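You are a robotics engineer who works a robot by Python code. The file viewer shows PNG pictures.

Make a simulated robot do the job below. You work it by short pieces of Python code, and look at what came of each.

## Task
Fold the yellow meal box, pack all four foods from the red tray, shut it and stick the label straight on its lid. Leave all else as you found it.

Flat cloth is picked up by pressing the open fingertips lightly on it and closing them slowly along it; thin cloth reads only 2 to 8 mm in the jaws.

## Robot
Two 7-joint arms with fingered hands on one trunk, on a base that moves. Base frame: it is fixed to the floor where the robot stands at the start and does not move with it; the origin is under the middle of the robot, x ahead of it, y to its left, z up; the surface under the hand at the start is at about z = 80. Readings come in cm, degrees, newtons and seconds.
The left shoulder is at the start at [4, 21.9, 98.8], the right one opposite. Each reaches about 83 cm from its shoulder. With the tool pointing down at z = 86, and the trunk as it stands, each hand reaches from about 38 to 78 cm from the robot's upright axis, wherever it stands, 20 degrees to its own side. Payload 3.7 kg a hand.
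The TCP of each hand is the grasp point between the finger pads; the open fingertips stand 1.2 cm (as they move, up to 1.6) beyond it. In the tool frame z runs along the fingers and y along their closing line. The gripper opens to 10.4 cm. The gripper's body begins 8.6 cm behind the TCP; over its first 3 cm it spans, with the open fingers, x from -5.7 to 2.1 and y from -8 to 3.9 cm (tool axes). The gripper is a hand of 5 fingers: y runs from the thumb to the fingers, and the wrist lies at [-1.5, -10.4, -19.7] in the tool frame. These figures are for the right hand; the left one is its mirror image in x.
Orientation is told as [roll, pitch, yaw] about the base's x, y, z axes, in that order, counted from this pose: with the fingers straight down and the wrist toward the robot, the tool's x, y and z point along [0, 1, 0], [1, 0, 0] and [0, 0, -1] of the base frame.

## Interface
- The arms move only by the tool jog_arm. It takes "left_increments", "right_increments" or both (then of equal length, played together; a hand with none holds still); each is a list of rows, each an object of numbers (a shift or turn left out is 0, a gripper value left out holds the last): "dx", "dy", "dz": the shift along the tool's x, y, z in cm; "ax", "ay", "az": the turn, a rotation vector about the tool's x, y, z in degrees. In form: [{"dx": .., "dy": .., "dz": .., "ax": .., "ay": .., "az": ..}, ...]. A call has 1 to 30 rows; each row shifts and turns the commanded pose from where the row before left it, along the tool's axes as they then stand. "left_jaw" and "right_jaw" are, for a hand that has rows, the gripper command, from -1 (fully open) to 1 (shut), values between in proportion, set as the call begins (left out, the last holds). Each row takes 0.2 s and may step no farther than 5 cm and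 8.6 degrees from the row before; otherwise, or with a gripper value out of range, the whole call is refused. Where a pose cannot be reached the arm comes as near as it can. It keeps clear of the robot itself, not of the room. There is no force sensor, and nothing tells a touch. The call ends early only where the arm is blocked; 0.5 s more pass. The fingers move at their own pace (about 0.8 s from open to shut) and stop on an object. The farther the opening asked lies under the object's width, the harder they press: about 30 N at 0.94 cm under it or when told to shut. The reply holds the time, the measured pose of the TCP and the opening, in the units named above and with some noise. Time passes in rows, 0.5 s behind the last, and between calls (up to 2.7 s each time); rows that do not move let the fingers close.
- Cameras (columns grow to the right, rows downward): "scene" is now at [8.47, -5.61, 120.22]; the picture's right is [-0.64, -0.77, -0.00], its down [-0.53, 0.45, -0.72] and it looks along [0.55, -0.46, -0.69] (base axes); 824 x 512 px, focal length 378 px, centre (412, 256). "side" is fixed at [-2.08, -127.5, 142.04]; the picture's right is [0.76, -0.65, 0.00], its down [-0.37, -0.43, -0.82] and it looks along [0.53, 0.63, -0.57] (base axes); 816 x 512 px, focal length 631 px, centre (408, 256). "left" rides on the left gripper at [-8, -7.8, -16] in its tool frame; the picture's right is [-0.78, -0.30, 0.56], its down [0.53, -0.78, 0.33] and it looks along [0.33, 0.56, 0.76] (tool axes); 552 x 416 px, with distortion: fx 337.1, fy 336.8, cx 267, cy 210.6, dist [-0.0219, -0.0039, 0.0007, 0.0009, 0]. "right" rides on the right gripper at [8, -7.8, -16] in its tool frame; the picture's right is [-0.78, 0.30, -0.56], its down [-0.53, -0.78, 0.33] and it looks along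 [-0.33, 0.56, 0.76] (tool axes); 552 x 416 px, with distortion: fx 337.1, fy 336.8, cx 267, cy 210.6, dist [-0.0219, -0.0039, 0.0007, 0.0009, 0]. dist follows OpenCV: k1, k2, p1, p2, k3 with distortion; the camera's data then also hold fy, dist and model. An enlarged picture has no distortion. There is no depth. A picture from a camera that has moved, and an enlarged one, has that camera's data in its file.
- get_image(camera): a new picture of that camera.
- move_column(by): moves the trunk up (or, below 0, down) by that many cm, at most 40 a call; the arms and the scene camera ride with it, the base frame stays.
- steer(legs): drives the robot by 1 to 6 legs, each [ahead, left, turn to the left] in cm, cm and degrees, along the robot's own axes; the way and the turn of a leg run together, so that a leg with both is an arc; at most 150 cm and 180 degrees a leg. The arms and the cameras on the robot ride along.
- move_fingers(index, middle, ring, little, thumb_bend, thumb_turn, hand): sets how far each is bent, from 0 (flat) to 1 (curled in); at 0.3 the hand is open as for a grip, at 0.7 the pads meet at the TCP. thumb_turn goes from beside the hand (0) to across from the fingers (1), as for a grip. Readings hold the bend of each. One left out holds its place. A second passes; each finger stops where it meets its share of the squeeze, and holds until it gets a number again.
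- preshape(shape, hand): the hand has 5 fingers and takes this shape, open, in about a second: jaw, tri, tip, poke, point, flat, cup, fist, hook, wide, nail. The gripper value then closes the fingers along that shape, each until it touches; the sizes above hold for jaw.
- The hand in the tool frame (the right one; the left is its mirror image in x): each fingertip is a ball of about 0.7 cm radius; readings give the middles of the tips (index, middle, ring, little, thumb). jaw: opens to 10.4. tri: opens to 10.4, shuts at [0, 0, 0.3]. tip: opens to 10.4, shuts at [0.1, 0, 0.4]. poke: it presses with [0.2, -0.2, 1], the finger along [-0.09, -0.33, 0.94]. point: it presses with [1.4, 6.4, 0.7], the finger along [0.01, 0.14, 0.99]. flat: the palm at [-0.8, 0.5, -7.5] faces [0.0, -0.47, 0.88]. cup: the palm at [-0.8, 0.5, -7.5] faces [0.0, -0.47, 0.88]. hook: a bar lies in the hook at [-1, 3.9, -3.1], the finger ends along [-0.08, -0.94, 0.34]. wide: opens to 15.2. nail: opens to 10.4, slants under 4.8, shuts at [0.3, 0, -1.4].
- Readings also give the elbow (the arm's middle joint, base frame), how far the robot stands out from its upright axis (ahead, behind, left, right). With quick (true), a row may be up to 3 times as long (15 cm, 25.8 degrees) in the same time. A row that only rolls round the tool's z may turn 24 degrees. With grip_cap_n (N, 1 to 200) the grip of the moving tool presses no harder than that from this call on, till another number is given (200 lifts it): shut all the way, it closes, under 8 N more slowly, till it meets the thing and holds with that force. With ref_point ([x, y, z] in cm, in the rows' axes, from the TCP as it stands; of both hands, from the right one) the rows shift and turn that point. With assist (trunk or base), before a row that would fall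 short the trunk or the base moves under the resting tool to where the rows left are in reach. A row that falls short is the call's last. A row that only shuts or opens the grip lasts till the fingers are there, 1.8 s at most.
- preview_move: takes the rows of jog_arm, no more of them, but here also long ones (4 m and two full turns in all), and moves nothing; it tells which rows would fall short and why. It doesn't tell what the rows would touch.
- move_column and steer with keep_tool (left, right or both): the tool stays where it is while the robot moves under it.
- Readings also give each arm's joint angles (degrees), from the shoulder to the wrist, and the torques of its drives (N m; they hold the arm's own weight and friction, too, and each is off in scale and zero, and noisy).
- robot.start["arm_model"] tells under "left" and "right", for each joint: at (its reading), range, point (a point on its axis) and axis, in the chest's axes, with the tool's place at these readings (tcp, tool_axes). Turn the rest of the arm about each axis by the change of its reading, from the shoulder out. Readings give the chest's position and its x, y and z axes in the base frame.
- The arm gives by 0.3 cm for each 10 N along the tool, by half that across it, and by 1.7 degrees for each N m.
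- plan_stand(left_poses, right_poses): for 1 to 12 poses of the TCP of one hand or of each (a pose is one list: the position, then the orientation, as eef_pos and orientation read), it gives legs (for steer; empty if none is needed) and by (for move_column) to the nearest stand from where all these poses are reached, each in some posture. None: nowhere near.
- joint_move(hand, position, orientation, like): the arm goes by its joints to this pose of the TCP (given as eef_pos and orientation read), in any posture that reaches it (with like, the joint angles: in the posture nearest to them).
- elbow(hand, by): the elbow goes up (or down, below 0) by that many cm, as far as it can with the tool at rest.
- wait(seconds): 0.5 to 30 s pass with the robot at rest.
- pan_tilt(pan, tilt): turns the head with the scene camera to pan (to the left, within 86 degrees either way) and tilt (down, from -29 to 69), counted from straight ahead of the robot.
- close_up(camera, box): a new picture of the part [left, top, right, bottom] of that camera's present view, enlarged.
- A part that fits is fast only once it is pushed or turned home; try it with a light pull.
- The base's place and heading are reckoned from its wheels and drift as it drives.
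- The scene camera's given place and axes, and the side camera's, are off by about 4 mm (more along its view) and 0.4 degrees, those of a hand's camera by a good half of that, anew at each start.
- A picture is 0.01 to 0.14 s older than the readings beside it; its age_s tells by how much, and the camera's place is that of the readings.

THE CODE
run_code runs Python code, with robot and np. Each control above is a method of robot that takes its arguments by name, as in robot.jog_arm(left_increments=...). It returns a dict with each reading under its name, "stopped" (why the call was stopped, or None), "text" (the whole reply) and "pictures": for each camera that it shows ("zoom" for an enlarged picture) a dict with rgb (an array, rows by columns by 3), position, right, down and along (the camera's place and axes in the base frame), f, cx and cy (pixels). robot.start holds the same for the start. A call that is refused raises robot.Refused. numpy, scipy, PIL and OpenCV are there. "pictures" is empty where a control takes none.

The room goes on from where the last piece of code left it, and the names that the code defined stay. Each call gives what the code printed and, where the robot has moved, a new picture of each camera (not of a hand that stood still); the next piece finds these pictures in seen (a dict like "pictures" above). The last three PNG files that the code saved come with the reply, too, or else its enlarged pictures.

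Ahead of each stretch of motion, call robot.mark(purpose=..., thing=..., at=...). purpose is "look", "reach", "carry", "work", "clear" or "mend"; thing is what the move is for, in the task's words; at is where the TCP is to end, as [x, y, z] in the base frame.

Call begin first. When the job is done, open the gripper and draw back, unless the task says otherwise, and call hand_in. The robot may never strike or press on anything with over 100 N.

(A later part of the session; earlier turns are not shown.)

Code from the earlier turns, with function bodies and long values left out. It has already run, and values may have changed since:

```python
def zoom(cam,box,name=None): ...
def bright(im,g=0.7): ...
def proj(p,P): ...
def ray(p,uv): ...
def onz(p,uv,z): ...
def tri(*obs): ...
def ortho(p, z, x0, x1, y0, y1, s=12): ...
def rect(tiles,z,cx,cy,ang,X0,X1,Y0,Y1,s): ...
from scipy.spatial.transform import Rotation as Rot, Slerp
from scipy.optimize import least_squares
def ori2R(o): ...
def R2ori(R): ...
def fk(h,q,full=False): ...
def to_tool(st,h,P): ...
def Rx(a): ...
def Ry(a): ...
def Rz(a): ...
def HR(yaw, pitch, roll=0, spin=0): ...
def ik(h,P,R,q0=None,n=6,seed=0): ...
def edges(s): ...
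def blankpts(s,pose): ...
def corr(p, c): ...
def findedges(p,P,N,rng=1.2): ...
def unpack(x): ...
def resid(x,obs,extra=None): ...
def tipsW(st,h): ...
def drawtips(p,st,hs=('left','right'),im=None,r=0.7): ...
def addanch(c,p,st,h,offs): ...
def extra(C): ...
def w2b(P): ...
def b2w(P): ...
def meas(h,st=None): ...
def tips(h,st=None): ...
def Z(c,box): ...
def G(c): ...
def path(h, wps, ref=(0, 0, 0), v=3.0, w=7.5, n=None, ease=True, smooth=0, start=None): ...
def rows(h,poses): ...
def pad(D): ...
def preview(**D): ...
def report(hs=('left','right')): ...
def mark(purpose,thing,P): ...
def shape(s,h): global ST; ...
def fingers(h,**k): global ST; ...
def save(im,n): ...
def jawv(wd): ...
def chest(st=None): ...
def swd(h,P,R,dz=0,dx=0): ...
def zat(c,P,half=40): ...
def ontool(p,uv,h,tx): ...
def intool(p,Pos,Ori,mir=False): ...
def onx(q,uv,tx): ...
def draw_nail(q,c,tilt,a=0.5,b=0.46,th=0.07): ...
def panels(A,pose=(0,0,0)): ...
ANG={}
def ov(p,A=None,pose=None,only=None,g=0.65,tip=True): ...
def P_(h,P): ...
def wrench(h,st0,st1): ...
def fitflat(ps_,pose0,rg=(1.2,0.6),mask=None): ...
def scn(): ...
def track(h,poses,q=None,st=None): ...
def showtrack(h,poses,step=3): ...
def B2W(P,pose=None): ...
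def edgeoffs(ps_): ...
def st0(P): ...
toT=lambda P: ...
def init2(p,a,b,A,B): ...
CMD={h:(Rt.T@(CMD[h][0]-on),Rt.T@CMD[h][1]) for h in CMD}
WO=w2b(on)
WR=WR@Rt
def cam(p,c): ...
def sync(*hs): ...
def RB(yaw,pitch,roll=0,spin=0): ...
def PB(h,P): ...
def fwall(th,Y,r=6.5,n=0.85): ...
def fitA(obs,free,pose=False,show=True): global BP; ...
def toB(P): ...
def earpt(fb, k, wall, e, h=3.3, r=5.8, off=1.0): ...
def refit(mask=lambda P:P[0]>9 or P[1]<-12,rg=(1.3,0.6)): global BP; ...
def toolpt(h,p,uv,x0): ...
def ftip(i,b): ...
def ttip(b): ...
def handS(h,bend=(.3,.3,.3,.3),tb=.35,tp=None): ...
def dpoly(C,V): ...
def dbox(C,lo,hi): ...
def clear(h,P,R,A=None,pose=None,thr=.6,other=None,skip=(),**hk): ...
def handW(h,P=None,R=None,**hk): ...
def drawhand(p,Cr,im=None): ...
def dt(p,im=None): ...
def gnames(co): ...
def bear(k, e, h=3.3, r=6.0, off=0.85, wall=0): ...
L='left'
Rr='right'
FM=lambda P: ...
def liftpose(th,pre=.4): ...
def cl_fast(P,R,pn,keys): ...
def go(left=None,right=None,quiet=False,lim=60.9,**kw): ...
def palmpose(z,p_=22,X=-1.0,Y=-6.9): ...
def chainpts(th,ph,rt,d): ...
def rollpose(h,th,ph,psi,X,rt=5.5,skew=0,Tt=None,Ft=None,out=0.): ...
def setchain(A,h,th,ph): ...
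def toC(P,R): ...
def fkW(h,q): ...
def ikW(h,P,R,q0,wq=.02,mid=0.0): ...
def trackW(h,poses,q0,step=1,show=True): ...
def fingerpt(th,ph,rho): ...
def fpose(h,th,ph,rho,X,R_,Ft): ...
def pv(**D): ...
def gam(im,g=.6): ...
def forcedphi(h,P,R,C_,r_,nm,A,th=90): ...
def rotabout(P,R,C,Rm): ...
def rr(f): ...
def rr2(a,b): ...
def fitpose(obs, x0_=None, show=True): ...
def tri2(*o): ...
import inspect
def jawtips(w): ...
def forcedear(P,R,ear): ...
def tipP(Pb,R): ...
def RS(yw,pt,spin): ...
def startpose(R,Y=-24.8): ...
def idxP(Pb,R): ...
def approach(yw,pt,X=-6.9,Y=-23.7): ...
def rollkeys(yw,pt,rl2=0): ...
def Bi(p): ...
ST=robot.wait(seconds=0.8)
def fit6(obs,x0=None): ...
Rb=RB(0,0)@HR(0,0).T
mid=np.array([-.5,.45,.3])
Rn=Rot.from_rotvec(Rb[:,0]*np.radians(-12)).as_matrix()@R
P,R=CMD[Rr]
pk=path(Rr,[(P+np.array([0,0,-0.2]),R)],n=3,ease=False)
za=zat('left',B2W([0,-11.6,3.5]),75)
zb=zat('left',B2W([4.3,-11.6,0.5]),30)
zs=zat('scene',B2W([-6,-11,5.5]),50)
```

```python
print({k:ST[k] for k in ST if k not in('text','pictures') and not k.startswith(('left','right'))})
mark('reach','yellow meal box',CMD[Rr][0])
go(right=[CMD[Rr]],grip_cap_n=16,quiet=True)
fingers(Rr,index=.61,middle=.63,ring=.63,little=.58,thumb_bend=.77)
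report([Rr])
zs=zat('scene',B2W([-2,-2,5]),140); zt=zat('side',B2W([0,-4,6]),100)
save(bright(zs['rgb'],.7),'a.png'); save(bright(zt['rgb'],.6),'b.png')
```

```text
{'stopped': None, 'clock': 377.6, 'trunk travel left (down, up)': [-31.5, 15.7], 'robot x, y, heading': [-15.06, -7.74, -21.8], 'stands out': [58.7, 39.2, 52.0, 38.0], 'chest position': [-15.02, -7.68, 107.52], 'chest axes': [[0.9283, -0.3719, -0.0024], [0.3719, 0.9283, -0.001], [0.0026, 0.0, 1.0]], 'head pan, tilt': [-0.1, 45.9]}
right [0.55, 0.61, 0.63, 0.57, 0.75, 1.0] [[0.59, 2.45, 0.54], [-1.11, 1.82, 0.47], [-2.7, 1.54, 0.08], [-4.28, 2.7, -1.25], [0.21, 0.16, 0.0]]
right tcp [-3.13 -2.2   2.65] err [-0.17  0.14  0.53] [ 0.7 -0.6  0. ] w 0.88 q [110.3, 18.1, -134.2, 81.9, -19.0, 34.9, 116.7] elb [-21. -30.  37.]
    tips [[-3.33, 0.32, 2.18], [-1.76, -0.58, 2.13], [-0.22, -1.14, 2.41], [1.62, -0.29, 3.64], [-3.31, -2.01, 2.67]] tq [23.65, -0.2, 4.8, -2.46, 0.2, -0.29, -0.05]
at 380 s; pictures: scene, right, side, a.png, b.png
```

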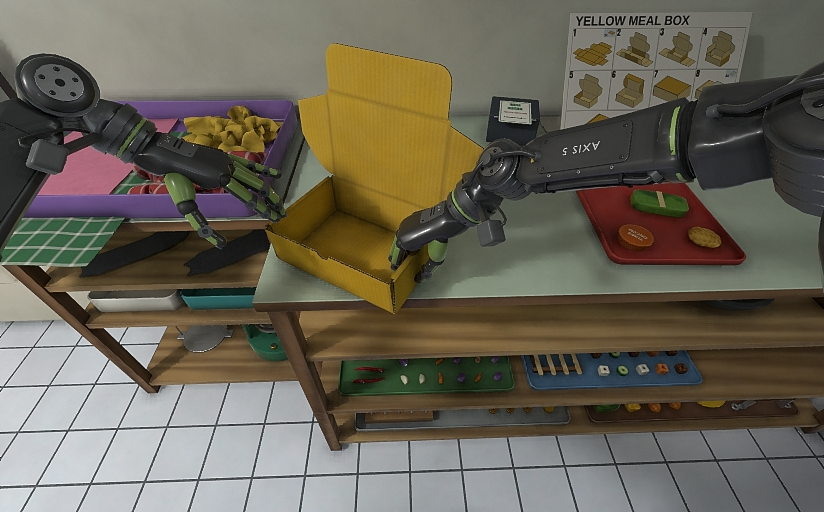

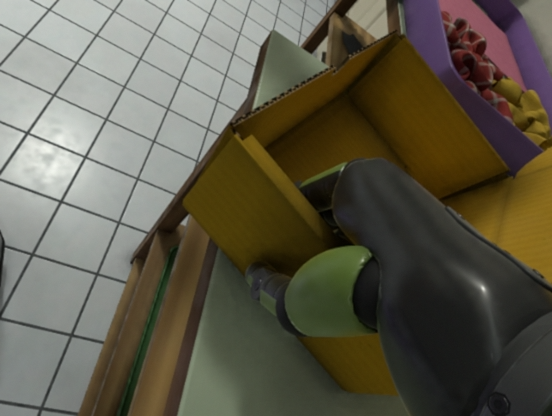

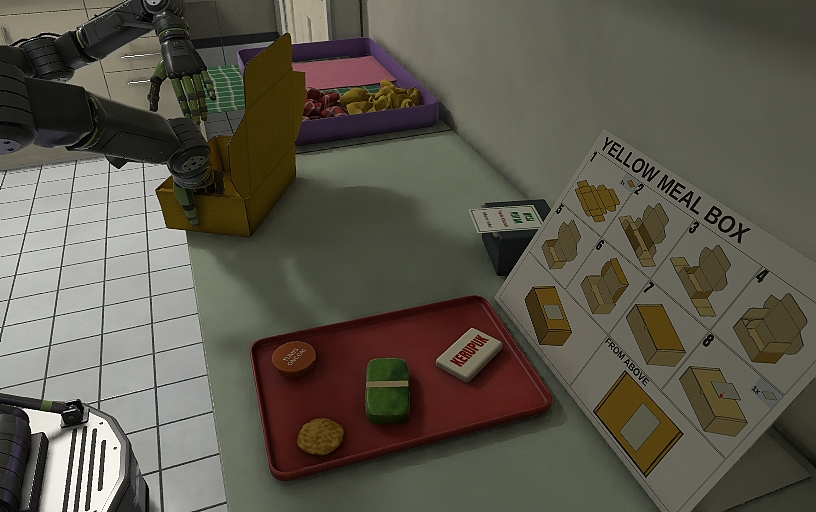

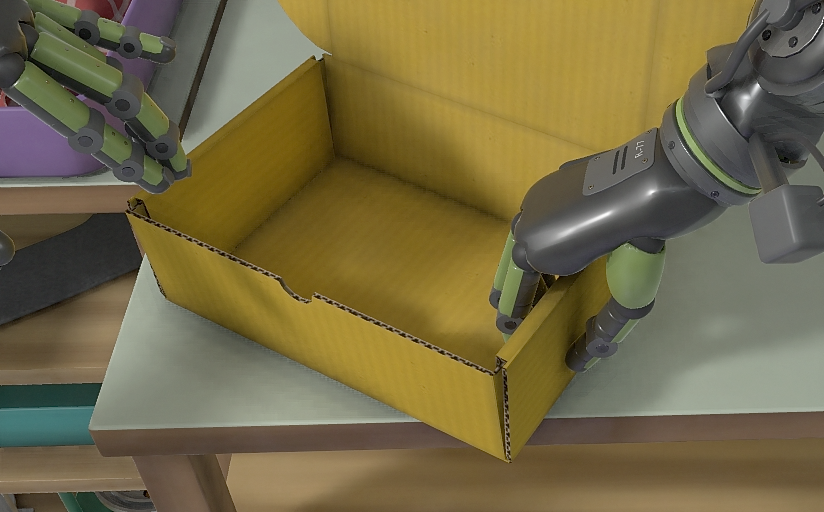

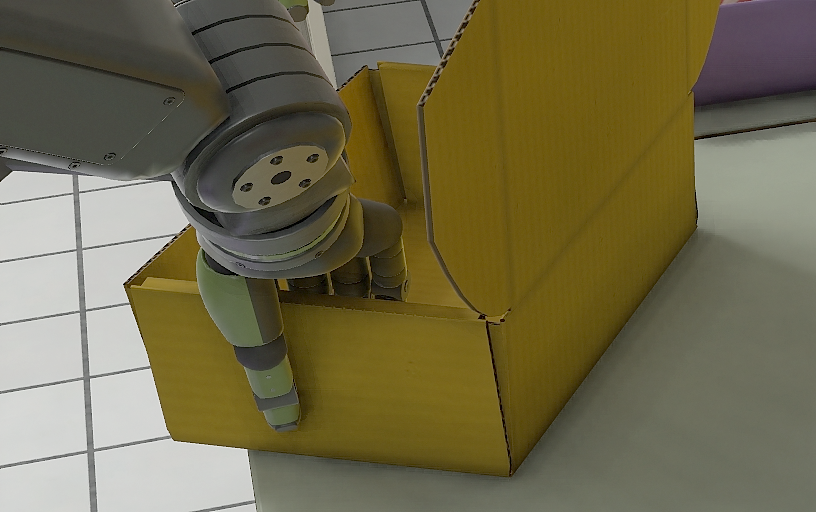

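```python
obs=[(zs,(509,461),[-8.33,-12.4,0.05]),(zs,(166,297),[-8.33,12.4,0.05]),(zs,(505,370),[-8.33,-12.35,8.0]),(zs,(312,57),[8.33,12.35,8.0]),(zs,(336,154),[8.06,11.56,.28]),
(zt,(173,439),[-8.33,-12.45,0.05]),(zt,(510,475),[8.33,-12.45,0.05]),(zt,(697,229),[8.33,12.45,0.05]),(zt,(131,287),[-8.33,-12.49,8.0]),(zt,(487,322),[8.33,-12.49,8.0])]
v6=fit6(obs); BP=v6[:3].copy()
P,R=CMD[Rr]
def boxmove(P,R,B0,B1):
    Q=Rz(B1[2]-B0[2]); c0=np.array([B0[0],B0[1],0]); c1=np.array([B1[0],B1[1],0]); return c1+Q@(P-c0),Q@R
tg=np.array([3.0,-2.0,0.0])
wp=[boxmove(P,R,BP,BP+(tg-BP)*t) for t in (.33,.66,1)]
pk=path(Rr,wp,v=2.2,w=5)
print(len(pk),pv(right=pk)); showtrack(Rr,pk,2); print(pk[-1][0])
hl=handW(L)
for t in np.linspace(0,1,6):
    pn=panels(ANG,BP+(tg-BP)*t); print(round(t,1),min((round((dpoly(hl[0],v)-hl[1]).min(),1),k) for k,v in pn.items()))
```

```text
x y yaw z rx ry [  5.27   8.11 -31.38   0.06  -0.16   0.04] res [ 0.05  0.2  -0.21  0.22 -0.05 -0.11  0.11 -0.1   0.12  0.06 -0.14  0.02
  0.19  0.08  0.19 -0.16 -0.03 -0.06  0.03 -0.05]
8 8 every row is in reach
0 [ 108.   19. -134.   79.  -19.   39.  114.] elb [-21. -30.  36.] wr [ -1. -14.  22.] e 0.0 swd 49.7
2 [ 105.   21. -131.   71.  -21.   51.  103.] elb [-21. -32.  34.] wr [  2. -18.  22.] e 0.0 swd 51.9
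4 [ 101.   21. -128.   61.  -21.   65.   92.] elb [-21. -32.  32.] wr [  4. -21.  22.] e 0.0 swd 54.7
6 [  97.   19. -127.   47.  -22.   79.   80.] elb [-20. -30.  30.] wr [  7. -23.  22.] e 0.0 swd 57.6
7 [  96.   18. -127.   42.  -22.   82.   77.] elb [-20. -30.  30.] wr [  8. -24.  22.] e 0.0 swd 58.3
[  1.42 -15.21   2.12]
0.0 (np.float64(4.6), 'f')
0.2 (np.float64(4.4), 'il')
0.4 (np.float64(4.5), 'il')
0.6 (np.float64(5.3), 'ol')
0.8 (np.float64(7.0), 'ol')
1.0 (np.float64(7.0), 'dl')
at 380 s; pictures: scene, side
```

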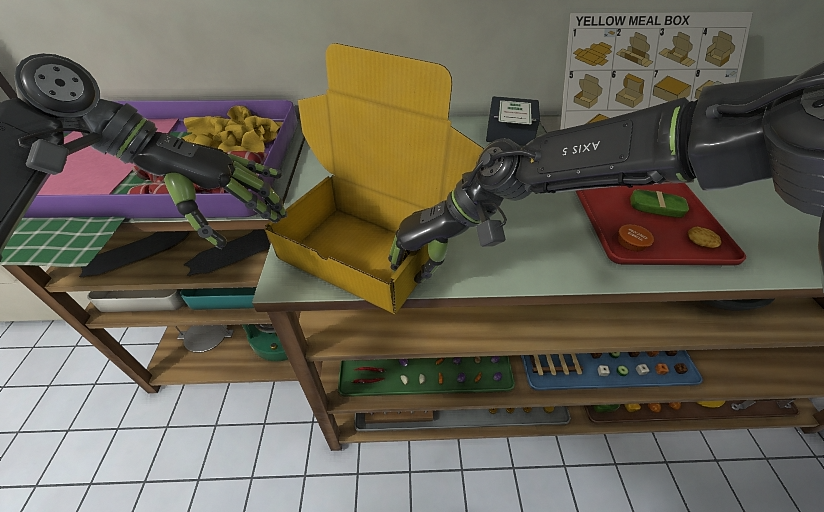

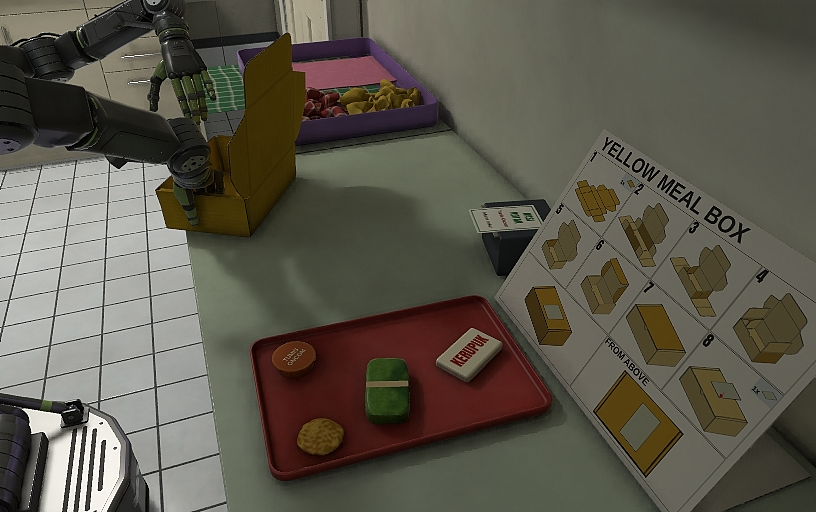

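```python
mark('carry','yellow meal box',pk[-1][0])
go(right=pk)
BP=tg.copy()
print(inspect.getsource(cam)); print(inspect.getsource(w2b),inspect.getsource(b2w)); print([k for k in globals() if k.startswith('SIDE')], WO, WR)
ps=G('scene'); save(ov(ps),'a.png')
```

```text
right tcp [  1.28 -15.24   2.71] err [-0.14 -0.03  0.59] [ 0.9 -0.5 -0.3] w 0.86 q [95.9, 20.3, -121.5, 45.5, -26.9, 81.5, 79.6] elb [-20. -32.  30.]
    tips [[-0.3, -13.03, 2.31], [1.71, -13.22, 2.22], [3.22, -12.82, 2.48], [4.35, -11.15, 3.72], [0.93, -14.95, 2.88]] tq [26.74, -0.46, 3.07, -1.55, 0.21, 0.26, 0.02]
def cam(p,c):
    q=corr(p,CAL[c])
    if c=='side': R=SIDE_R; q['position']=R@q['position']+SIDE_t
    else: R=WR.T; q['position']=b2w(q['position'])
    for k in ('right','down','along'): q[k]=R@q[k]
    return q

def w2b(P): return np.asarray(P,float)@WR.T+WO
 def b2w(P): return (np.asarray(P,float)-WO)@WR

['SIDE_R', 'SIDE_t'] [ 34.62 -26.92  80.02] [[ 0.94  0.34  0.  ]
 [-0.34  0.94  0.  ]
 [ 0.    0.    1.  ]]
at 381 s; pictures: scene, right, side, a.png
```

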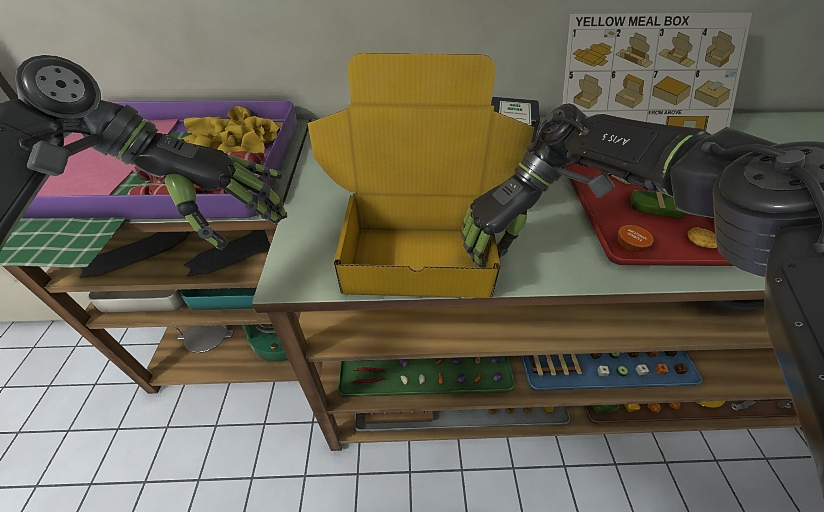

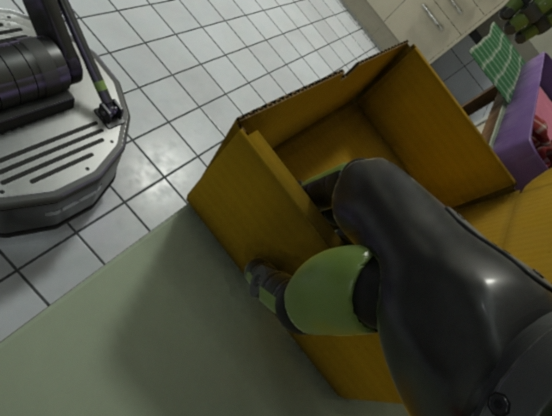

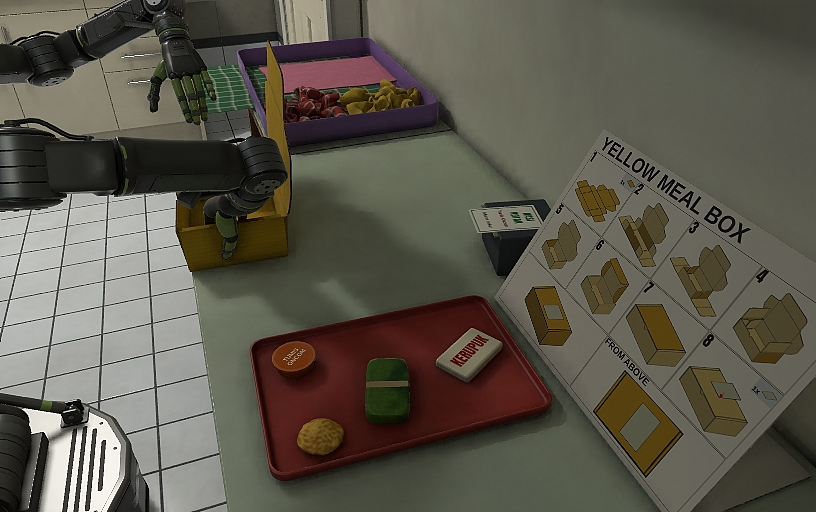

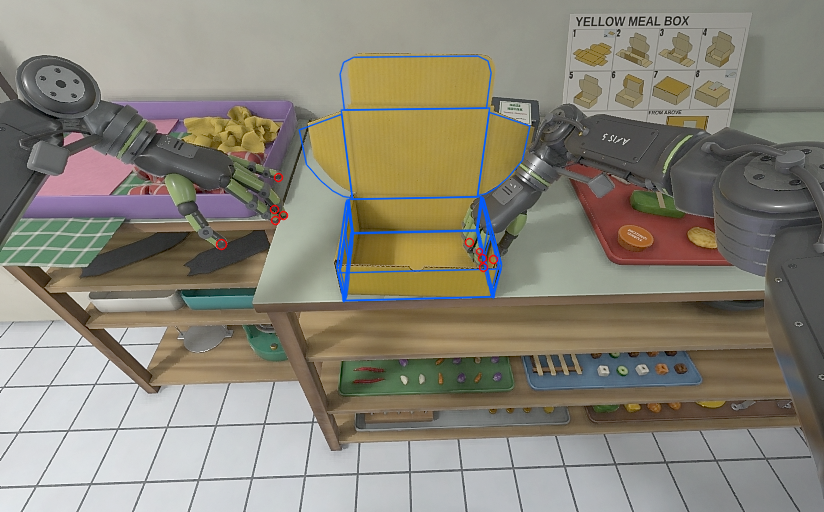

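```python
pre={}
pre['sheet']=Z('scene',[550,0,770,137]); pre['tray']=Z('scene',[580,180,740,280]); pre['left']=Z('scene',[200,150,400,330][:2]+[200+290,330])
save(pre['sheet']['rgb'],'a.png'); save(pre['tray']['rgb'],'b.png'); save(pre['left']['rgb'],'c.png')
print(b2w([68,-70,88]))
```

```text
[ 46.15 -28.99   7.98]
at 381 s; pictures: a.png, b.png, c.png
```

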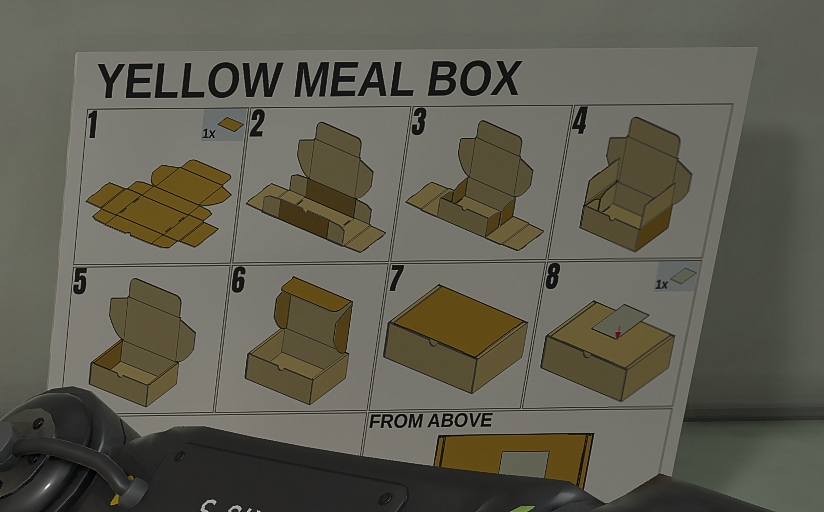

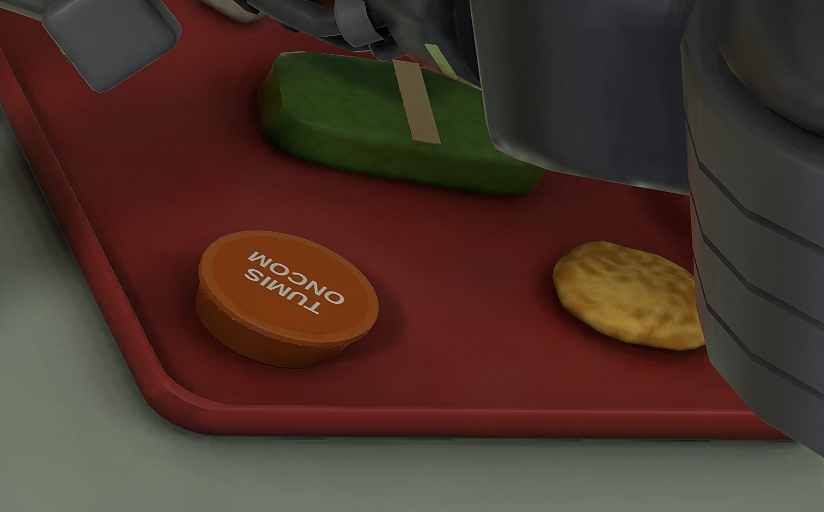

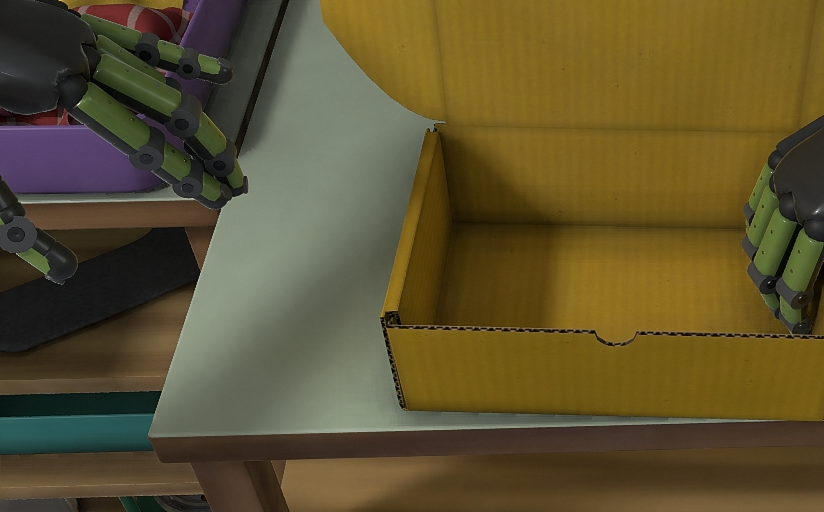

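```python
sd={}
sd['tray']=Z('side',[240,285,560,486]); sd['label']=Z('side',[455,185,585,267]); sd['sheet']=Z('side',[480,110,816,320])
save(bright(sd['tray']['rgb'],.7),'a.png'); save(bright(sd['label']['rgb'],.7),'b.png'); save(bright(sd['sheet']['rgb'],.7),'c.png')
```

```text
at 381 s; pictures: a.png, b.png, c.png
```

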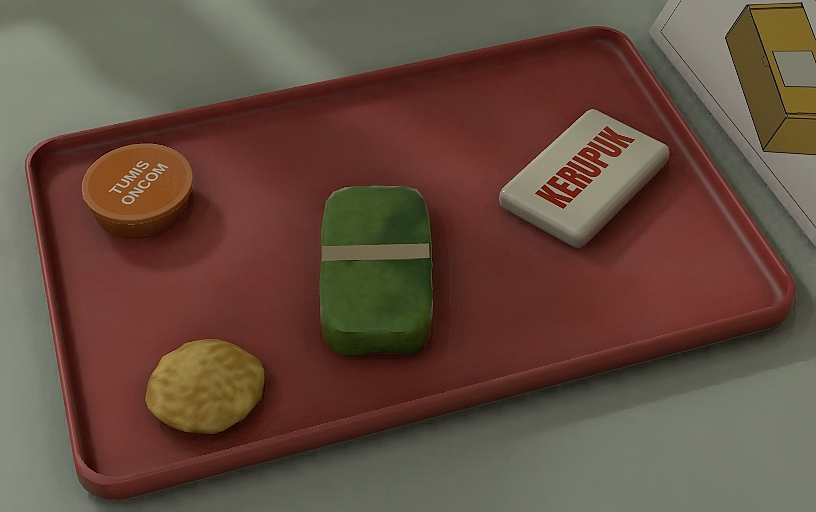

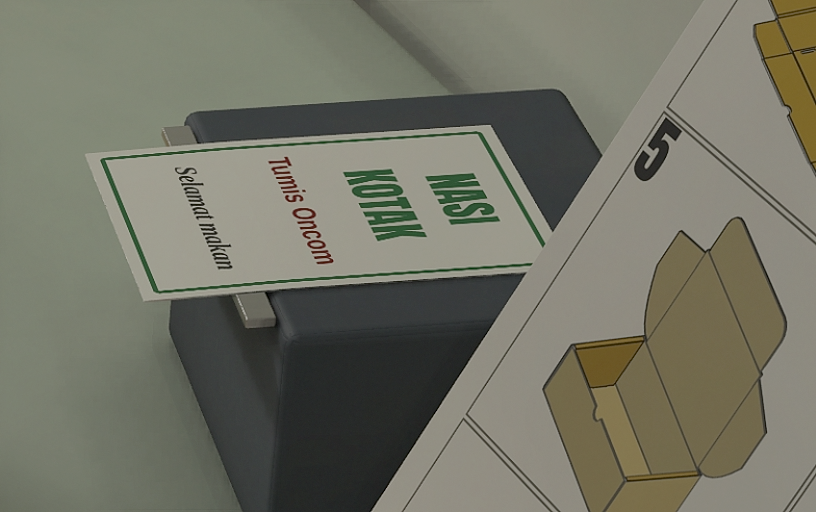

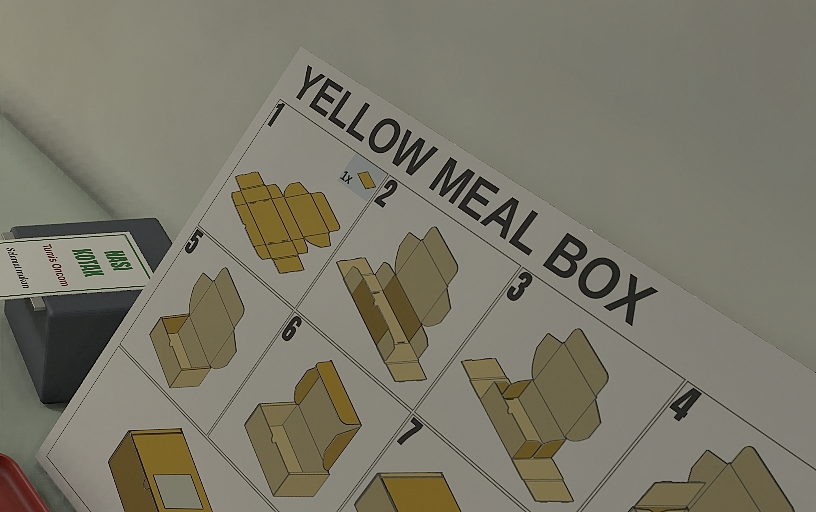

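```python
LM=[tri((pre['sheet'],(87,109)),(sd['sheet'],(279,100))),tri((pre['sheet'],(574,105)),(sd['sheet'],(686,380))),tri((pre['sheet'],(231,264)),(sd['sheet'],(297,312))),tri((pre['tray'],(289,287)),(sd['tray'],(137,181)))]
print(LM)
mark('carry','yellow meal box',CMD[Rr][0]+np.array([16,-.5,0]))
ST=robot.steer(legs=[[16,0,0]])
print(ST['stopped'],ST['robot x, y, heading'],ST['chest position'])
for h in (L,Rr): print(meas(h)[0],CMD[h][0])
post={}
post['sheet']=zat('scene',np.array(LM[2][0] if isinstance(LM[2],tuple) else LM[2]),130)
post['tray']=zat('scene',np.array(LM[3][0] if isinstance(LM[3],tuple) else LM[3]),90)
save(post['sheet']['rgb'],'a.png'); save(post['tray']['rgb'],'b.png')
```

```text
[(array([ 52.34, -39.39,  23.82]), [0.05, 0.05]), (array([ 52.33, -69.58,  23.86]), [0.01, 0.01]), (array([ 48.14, -49.5 ,  16.22]), [0.06, 0.06]), (array([  6.44, -42.41,   2.24]), [0.02, 0.02])]
None [-1.12, -13.45, -21.8] [-0.41, -13.57, 107.74]
[14.54 25.28 12.95] [-1.19 26.11 13.  ]
[ 17.03 -15.55   2.66] [  1.42 -15.21   2.12]
at 383 s; pictures: scene, right, left, side, a.png, b.png
```

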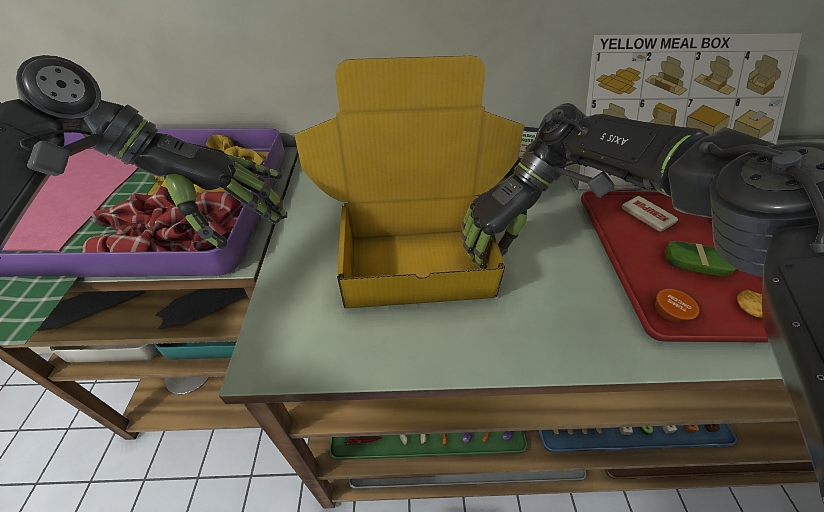

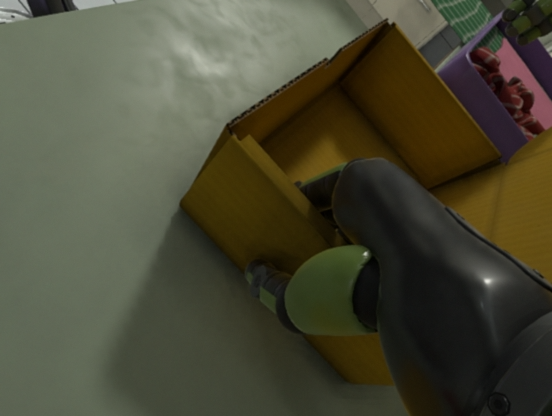

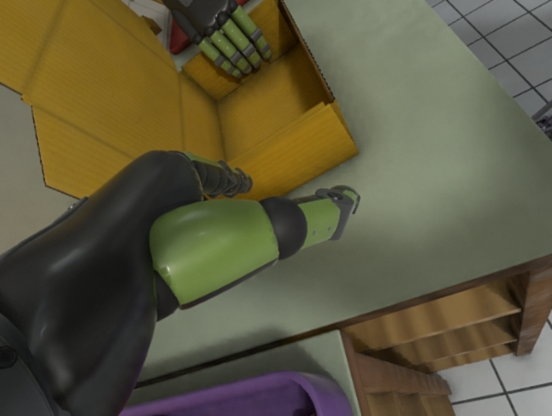

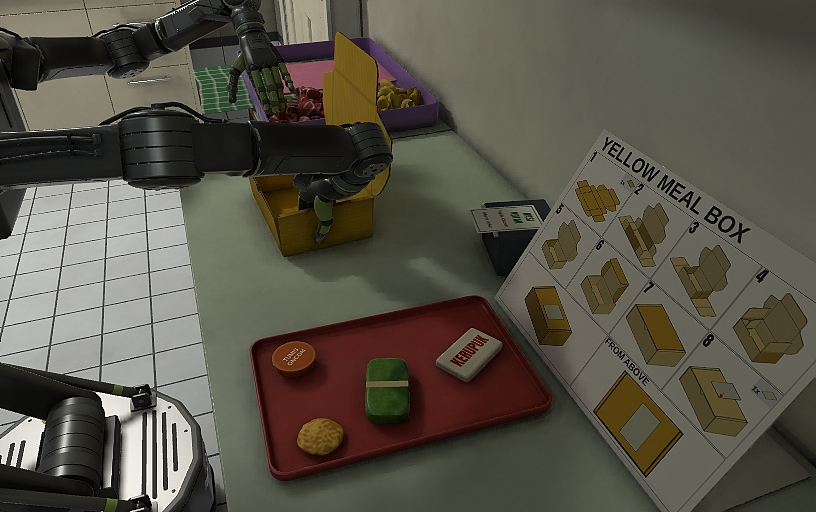

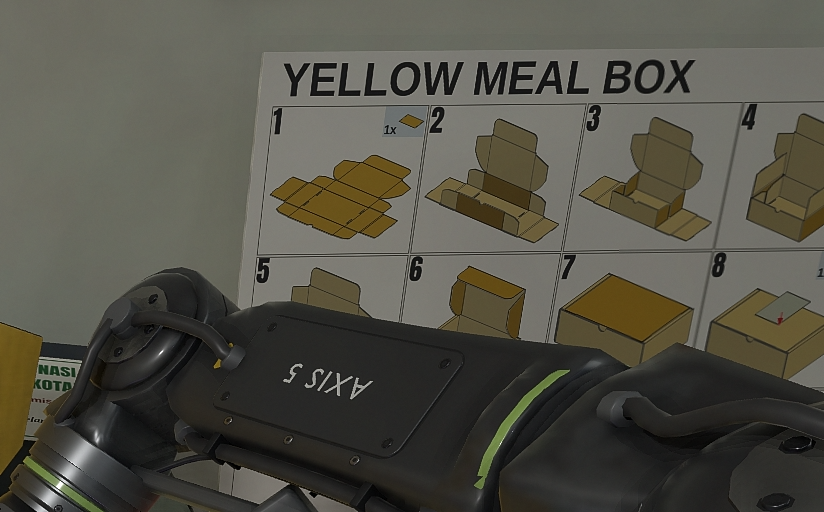

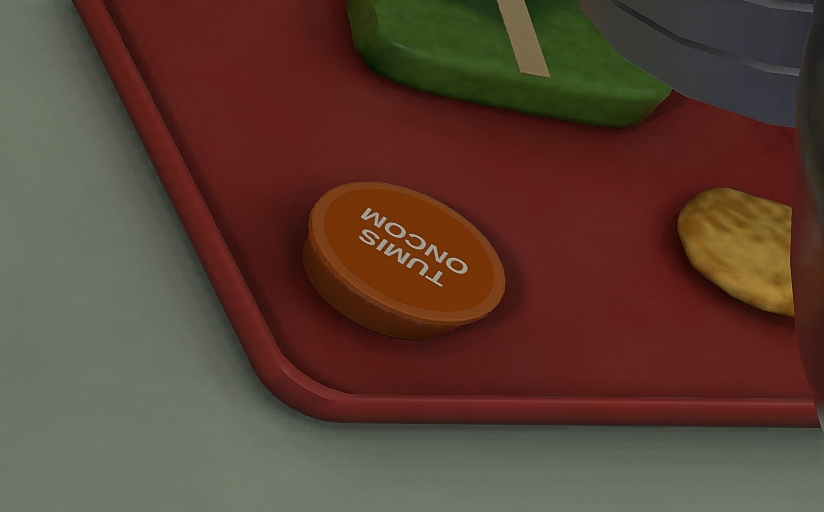

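```python
LMp=[l[0] for l in LM]
tc0=onz(pre['left'],(149,437),0) if True else None
print('table corner',tc0)
zc=zat('scene',np.array(tc0),40); save(zc['rgb'],'c.png'); print(proj(zc,tc0))
obsL=[(post['sheet'],(273,106),LMp[0]),(post['sheet'],(743,102),LMp[1]),(post['sheet'],(410,253),LMp[2]),(post['tray'],(407,253),LMp[3])]
for p_,uv_,Q_ in obsL: print(np.round(proj(p_,Q_),1),uv_)
zs=zat('scene',np.array([18,-2,5.]),130); zt=zat('side',np.array([18,-8,5.]),100)
save(bright(zs['rgb'],.7),'a.png'); save(bright(zt['rgb'],.6),'b.png')
```

```text
table corner [-5.1  25.01 -0.  ]
[407.36 259.43]
[275.1 108.2] (273, 106)
[748.3 103.3] (743, 102)
[411.8 255.9] (410, 253)
[411.2 256.8] (407, 253)
at 383 s; pictures: c.png, a.png, b.png
```

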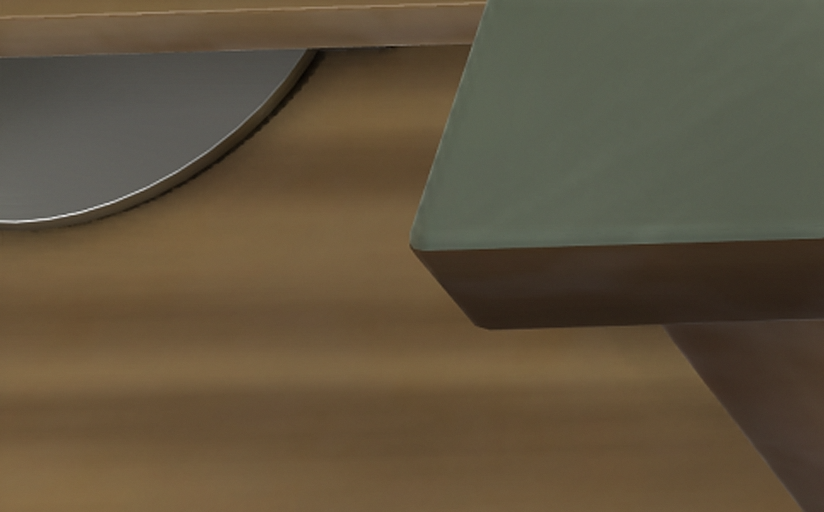

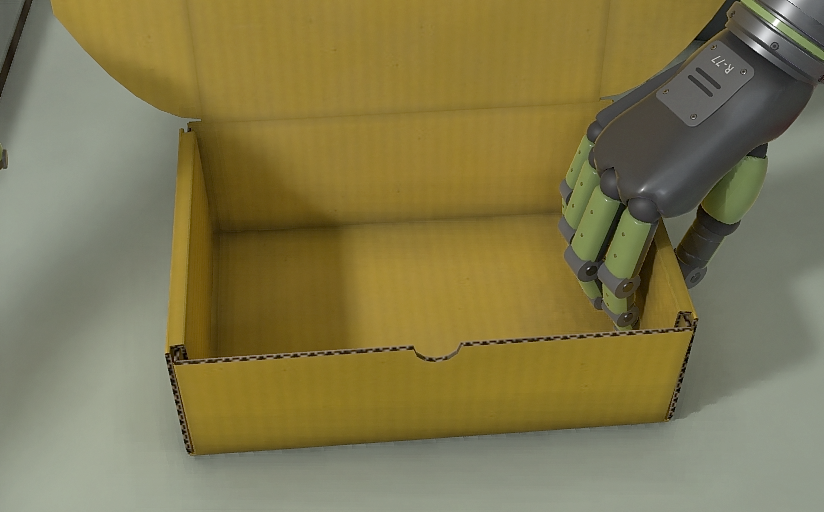

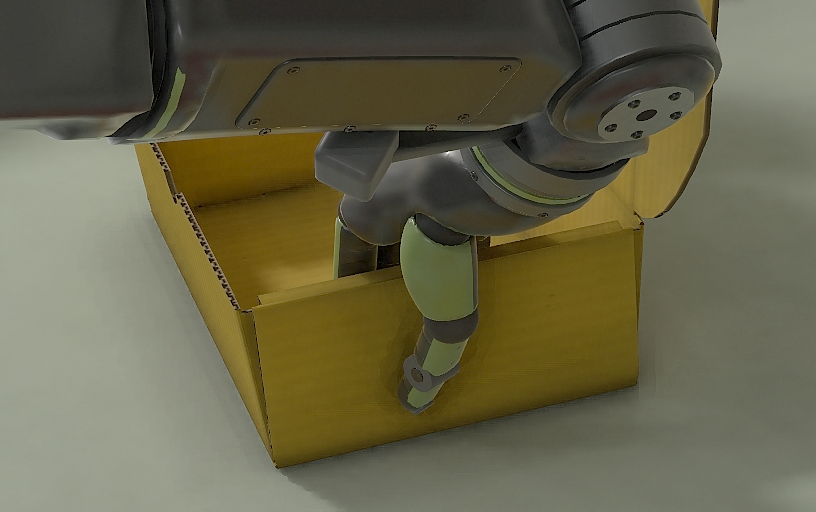

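```python
obsL.append((zc,(409,249),np.array(tc0)))
def fL(v): return np.concatenate([(np.array(proj(p_,Rz(v[2])@Q_+np.array([v[0],v[1],0])))-uv_)/p_['f']*np.linalg.norm(Q_-p_['position']) for p_,uv_,Q_ in obsL])
o=least_squares(fL,[0,0,0]); print(o.x,np.round(o.fun,2))
# landmark Q (true W) appears at Rz@Q+t in the present (odometric) W  -> new W frame
WO=WO+WR@np.array([o.x[0],o.x[1],0]); WR=WR@Rz(o.x[2])
sync(L,Rr)
zs=zat('scene',np.array([18,-2,5.]),130)
obs=[(zs,(190,455),[-8.33,12.45,0.05]),(zs,(670,420),[-8.33,-12.45,0.05]),(zs,(168,354),[-8.33,12.35,8.0]),(zs,(695,319),[-8.33,-12.35,8.0]),
(zt,(277,467),[-8.33,-12.45,0.05]),(zt,(637,384),[8.33,-12.45,0.05]),(zt,(254,310),[-8.33,-12.49,8.0]),(zt,(634,230),[8.33,-12.49,8.0])]
save(bright(zs['rgb'],.7),'a.png')
v6=fit6(obs,[18,-2,3]); BP=v6[:3].copy(); Rb=RB(0,0)@HR(0,0).T
save(ov(zs),'a.png')
zb=zat('left',B2W([4.3,-11.6,0.5]),30); za=zat('left',B2W([0,-11.6,3.5]),70)
save(bright(za['rgb'],.6),'b.png'); save(bright(zb['rgb'],.6),'c.png'); report()
```

```text
[0.17 0.   0.09] [-0.05  0.07  0.09 -0.02 -0.09  0.1   0.01 -0.08  0.04  0.01]
x y yaw z rx ry [17.75 -2.35  3.18  0.08  0.03  0.08] res [-0.12  0.1   0.05  0.16 -0.01 -0.06  0.06 -0.01 -0.07  0.06  0.2  -0.01
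 -0.01 -0.07  0.08 -0.08]
left tcp [14.41 25.26 12.95] err [0. 0. 0.] [0. 0. 0.] w 6.83 q [68.3, 47.8, -43.7, 75.7, 103.9, -93.7, -53.0] elb [-12.  44.  21.]
    tips [[15.17, 18.47, 13.68], [16.67, 17.79, 13.35], [18.11, 19.39, 13.31], [20.49, 18.26, 17.55], [9.03, 23.88, 14.99]] tq [13.27, 3.39, 5.95, 2.65, 0.82, 0.49, 0.22]
right tcp [ 16.83 -15.58   2.66] err [0. 0. 0.] [0. 0. 0.] w 0.78 q [95.8, 19.9, -121.5, 44.8, -27.0, 82.1, 79.1] elb [ -5. -31.  30.]
    tips [[15.16, -13.55, 2.17], [17.26, -13.31, 2.08], [18.75, -13.14, 2.43], [19.86, -11.46, 3.67], [16.39, -15.36, 2.79]] tq [26.87, -0.58, 3.39, -1.63, 0.37, -0.06, 0.04]
at 383 s; pictures: a.png, b.png, c.png
```

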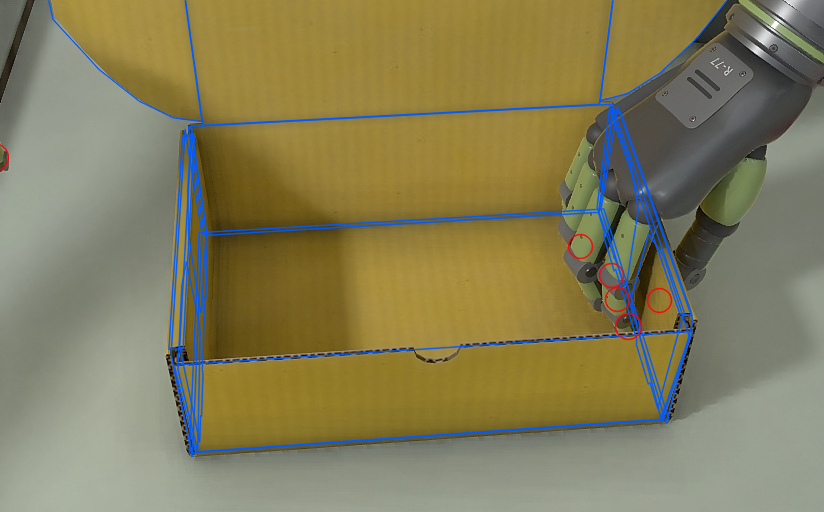

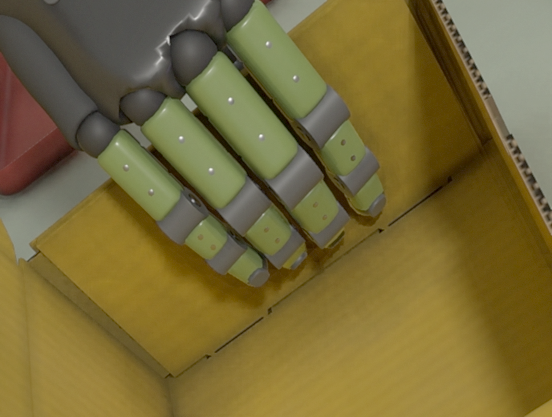

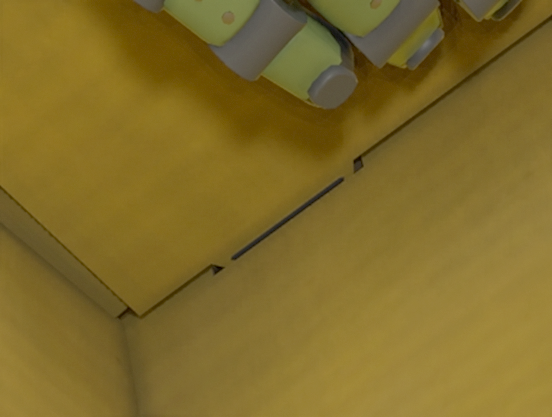

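```python
P,R=CMD[Rr]
pk=path(Rr,[(P+np.array([0,0,-3.3]),R)],n=4,ease=False)
print(pv(right=pk),swd(Rr,*pk[-1]))
mark('work','yellow meal box: right tabs',pk[-1][0])
shape('wide',Rr)
za=zat('left',B2W([0,-11.6,2.5]),60); save(bright(za['rgb'],.6),'a.png')
go(right=pk,grip_cap_n=200)
print([toB(t).round(1).tolist() for t in tips(Rr)])
zb=zat('left',B2W([0,-11.6,2.5]),60); save(bright(zb['rgb'],.6),'b.png')
zs=zat('scene',B2W([-6,-11,5.5]),50); save(bright(zs['rgb'],.7),'c.png')
```

```text
4 every row is in reach 58.40307568243924
right [0.15, 0.18, 0.17, 0.08, 0.0, 1.0] [[0.64, 8.18, -1.24], [-1.1, 8.11, -1.13], [-2.77, 7.91, -1.32], [-4.55, 7.34, -3.22], [-0.01, -8.07, -1.16]]
right tcp [ 16.81 -15.29   0.5 ] err [-0.02  0.29  1.14] [ 0.6 -0.1 -0.1] w 15.19 q [92.6, 18.7, -120.9, 42.2, -27.1, 81.3, 77.4] elb [ -4. -31.  28.]
    tips [[13.26, -7.9, 2.05], [14.82, -7.23, 1.94], [16.46, -6.49, 2.11], [18.35, -6.53, 4.11], [20.03, -23.14, 1.93]] tq [11.89, -1.15, -0.38, -0.67, -1.59, -0.74, -0.39]
[[-4.8, -5.3, 2.1], [-3.2, -4.7, 1.9], [-1.5, -4.1, 2.1], [0.4, -4.2, 4.1], [1.1, -20.9, 1.9]]
at 385 s; pictures: scene, right, side, a.png, b.png, c.png
```

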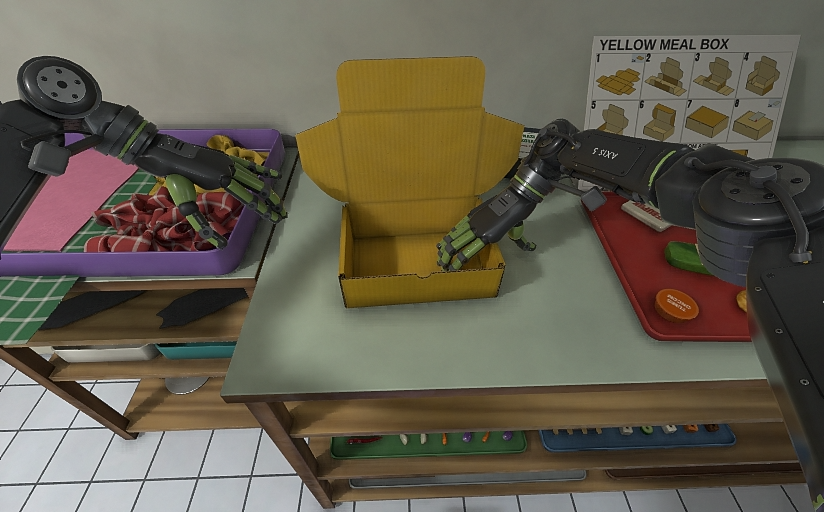

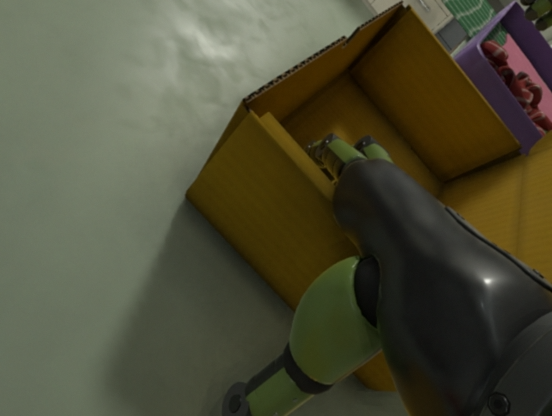

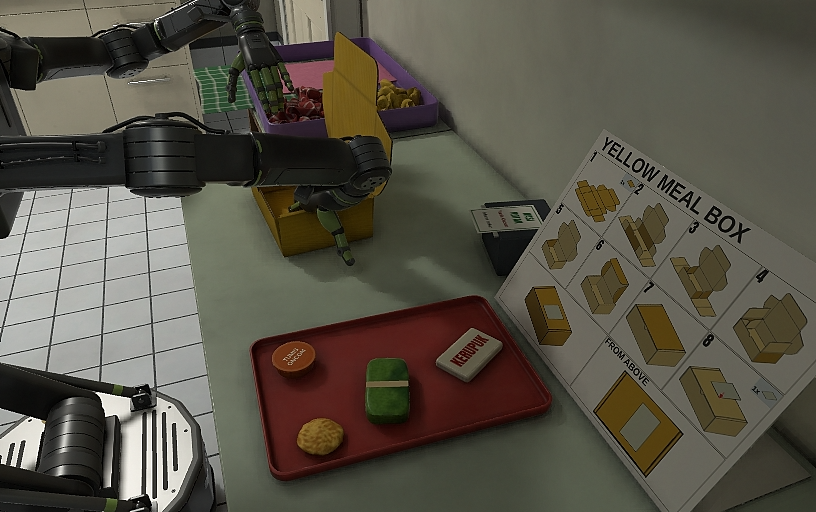

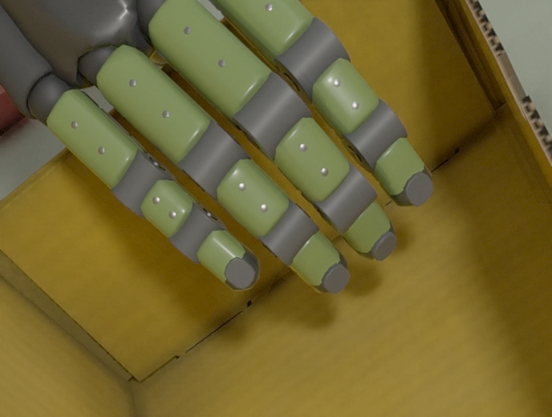

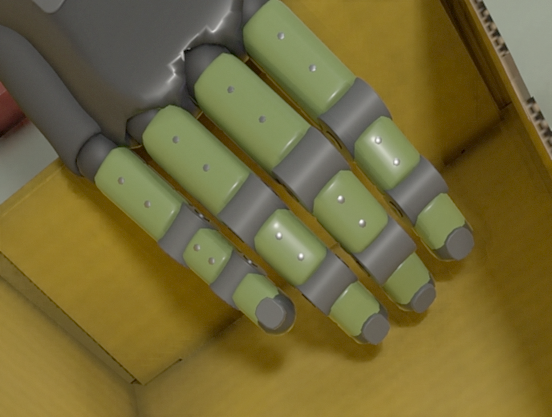

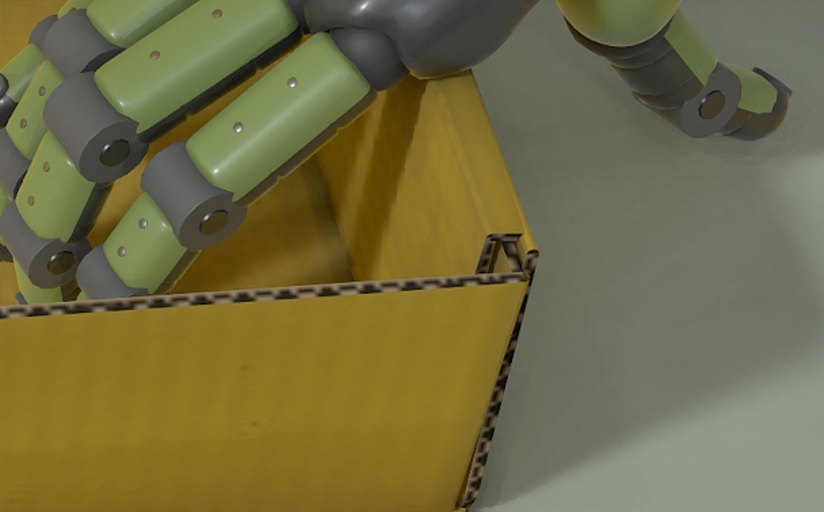

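```python
zb=zat('left',B2W([3,-11.6,0.5]),30); save(bright(zb['rgb'],.6),'a.png')
p=sd['tray']
print('cup',[np.round(onz(p,uv,2.25),2) for uv in ((81,188),(193,175),(137,143),(140,219))])
print('band',tri((pre['tray'],(412,141)),(p,(322,247))),tri((pre['tray'],(440,143)),(p,(322,261))))
for nm,z,uvs in (('parcel',2.8,((330,190),(420,190),(428,328),(326,330))),('ker',1.7,((593,109),(668,147),(582,235),(502,190))),('frit',1.3,((146,392),(265,378),(205,338),(207,430)))):
    print(nm,[np.round(onz(p,uv,z),2).tolist() for uv in uvs])
sd['ker']=Z('side',[420,320,530,389]); sd['fr']=Z('side',[285,395,415,477])
save(bright(sd['ker']['rgb'],.7),'b.png'); save(bright(sd['fr']['rgb'],.7),'c.png'); print(p['position'])
```

```text
cup [array([  3.53, -41.92,   2.25]), array([  9.33, -43.03,   2.25]), array([  7.05, -39.47,   2.25]), array([  5.98, -45.29,   2.25])]
band (array([ 14.21, -50.69,   2.48]), [0.03, 0.03]) (array([ 13.94, -51.64,   2.54]), [0.07, 0.07])
parcel [[15.71, -47.25, 2.8], [20.14, -48.9, 2.8], [17.26, -57.85, 2.8], [12.67, -56.27, 2.8]]
ker [[32.0, -45.09, 1.7], [34.51, -49.43, 1.7], [27.24, -53.87, 1.7], [24.63, -49.35, 1.7]]
frit [[3.98, -55.63, 1.3], [9.43, -56.78, 1.3], [7.36, -53.41, 1.3], [6.14, -58.74, 1.3]]
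[  -0.85 -106.99   61.88]
at 385 s; pictures: a.png, b.png, c.png
```

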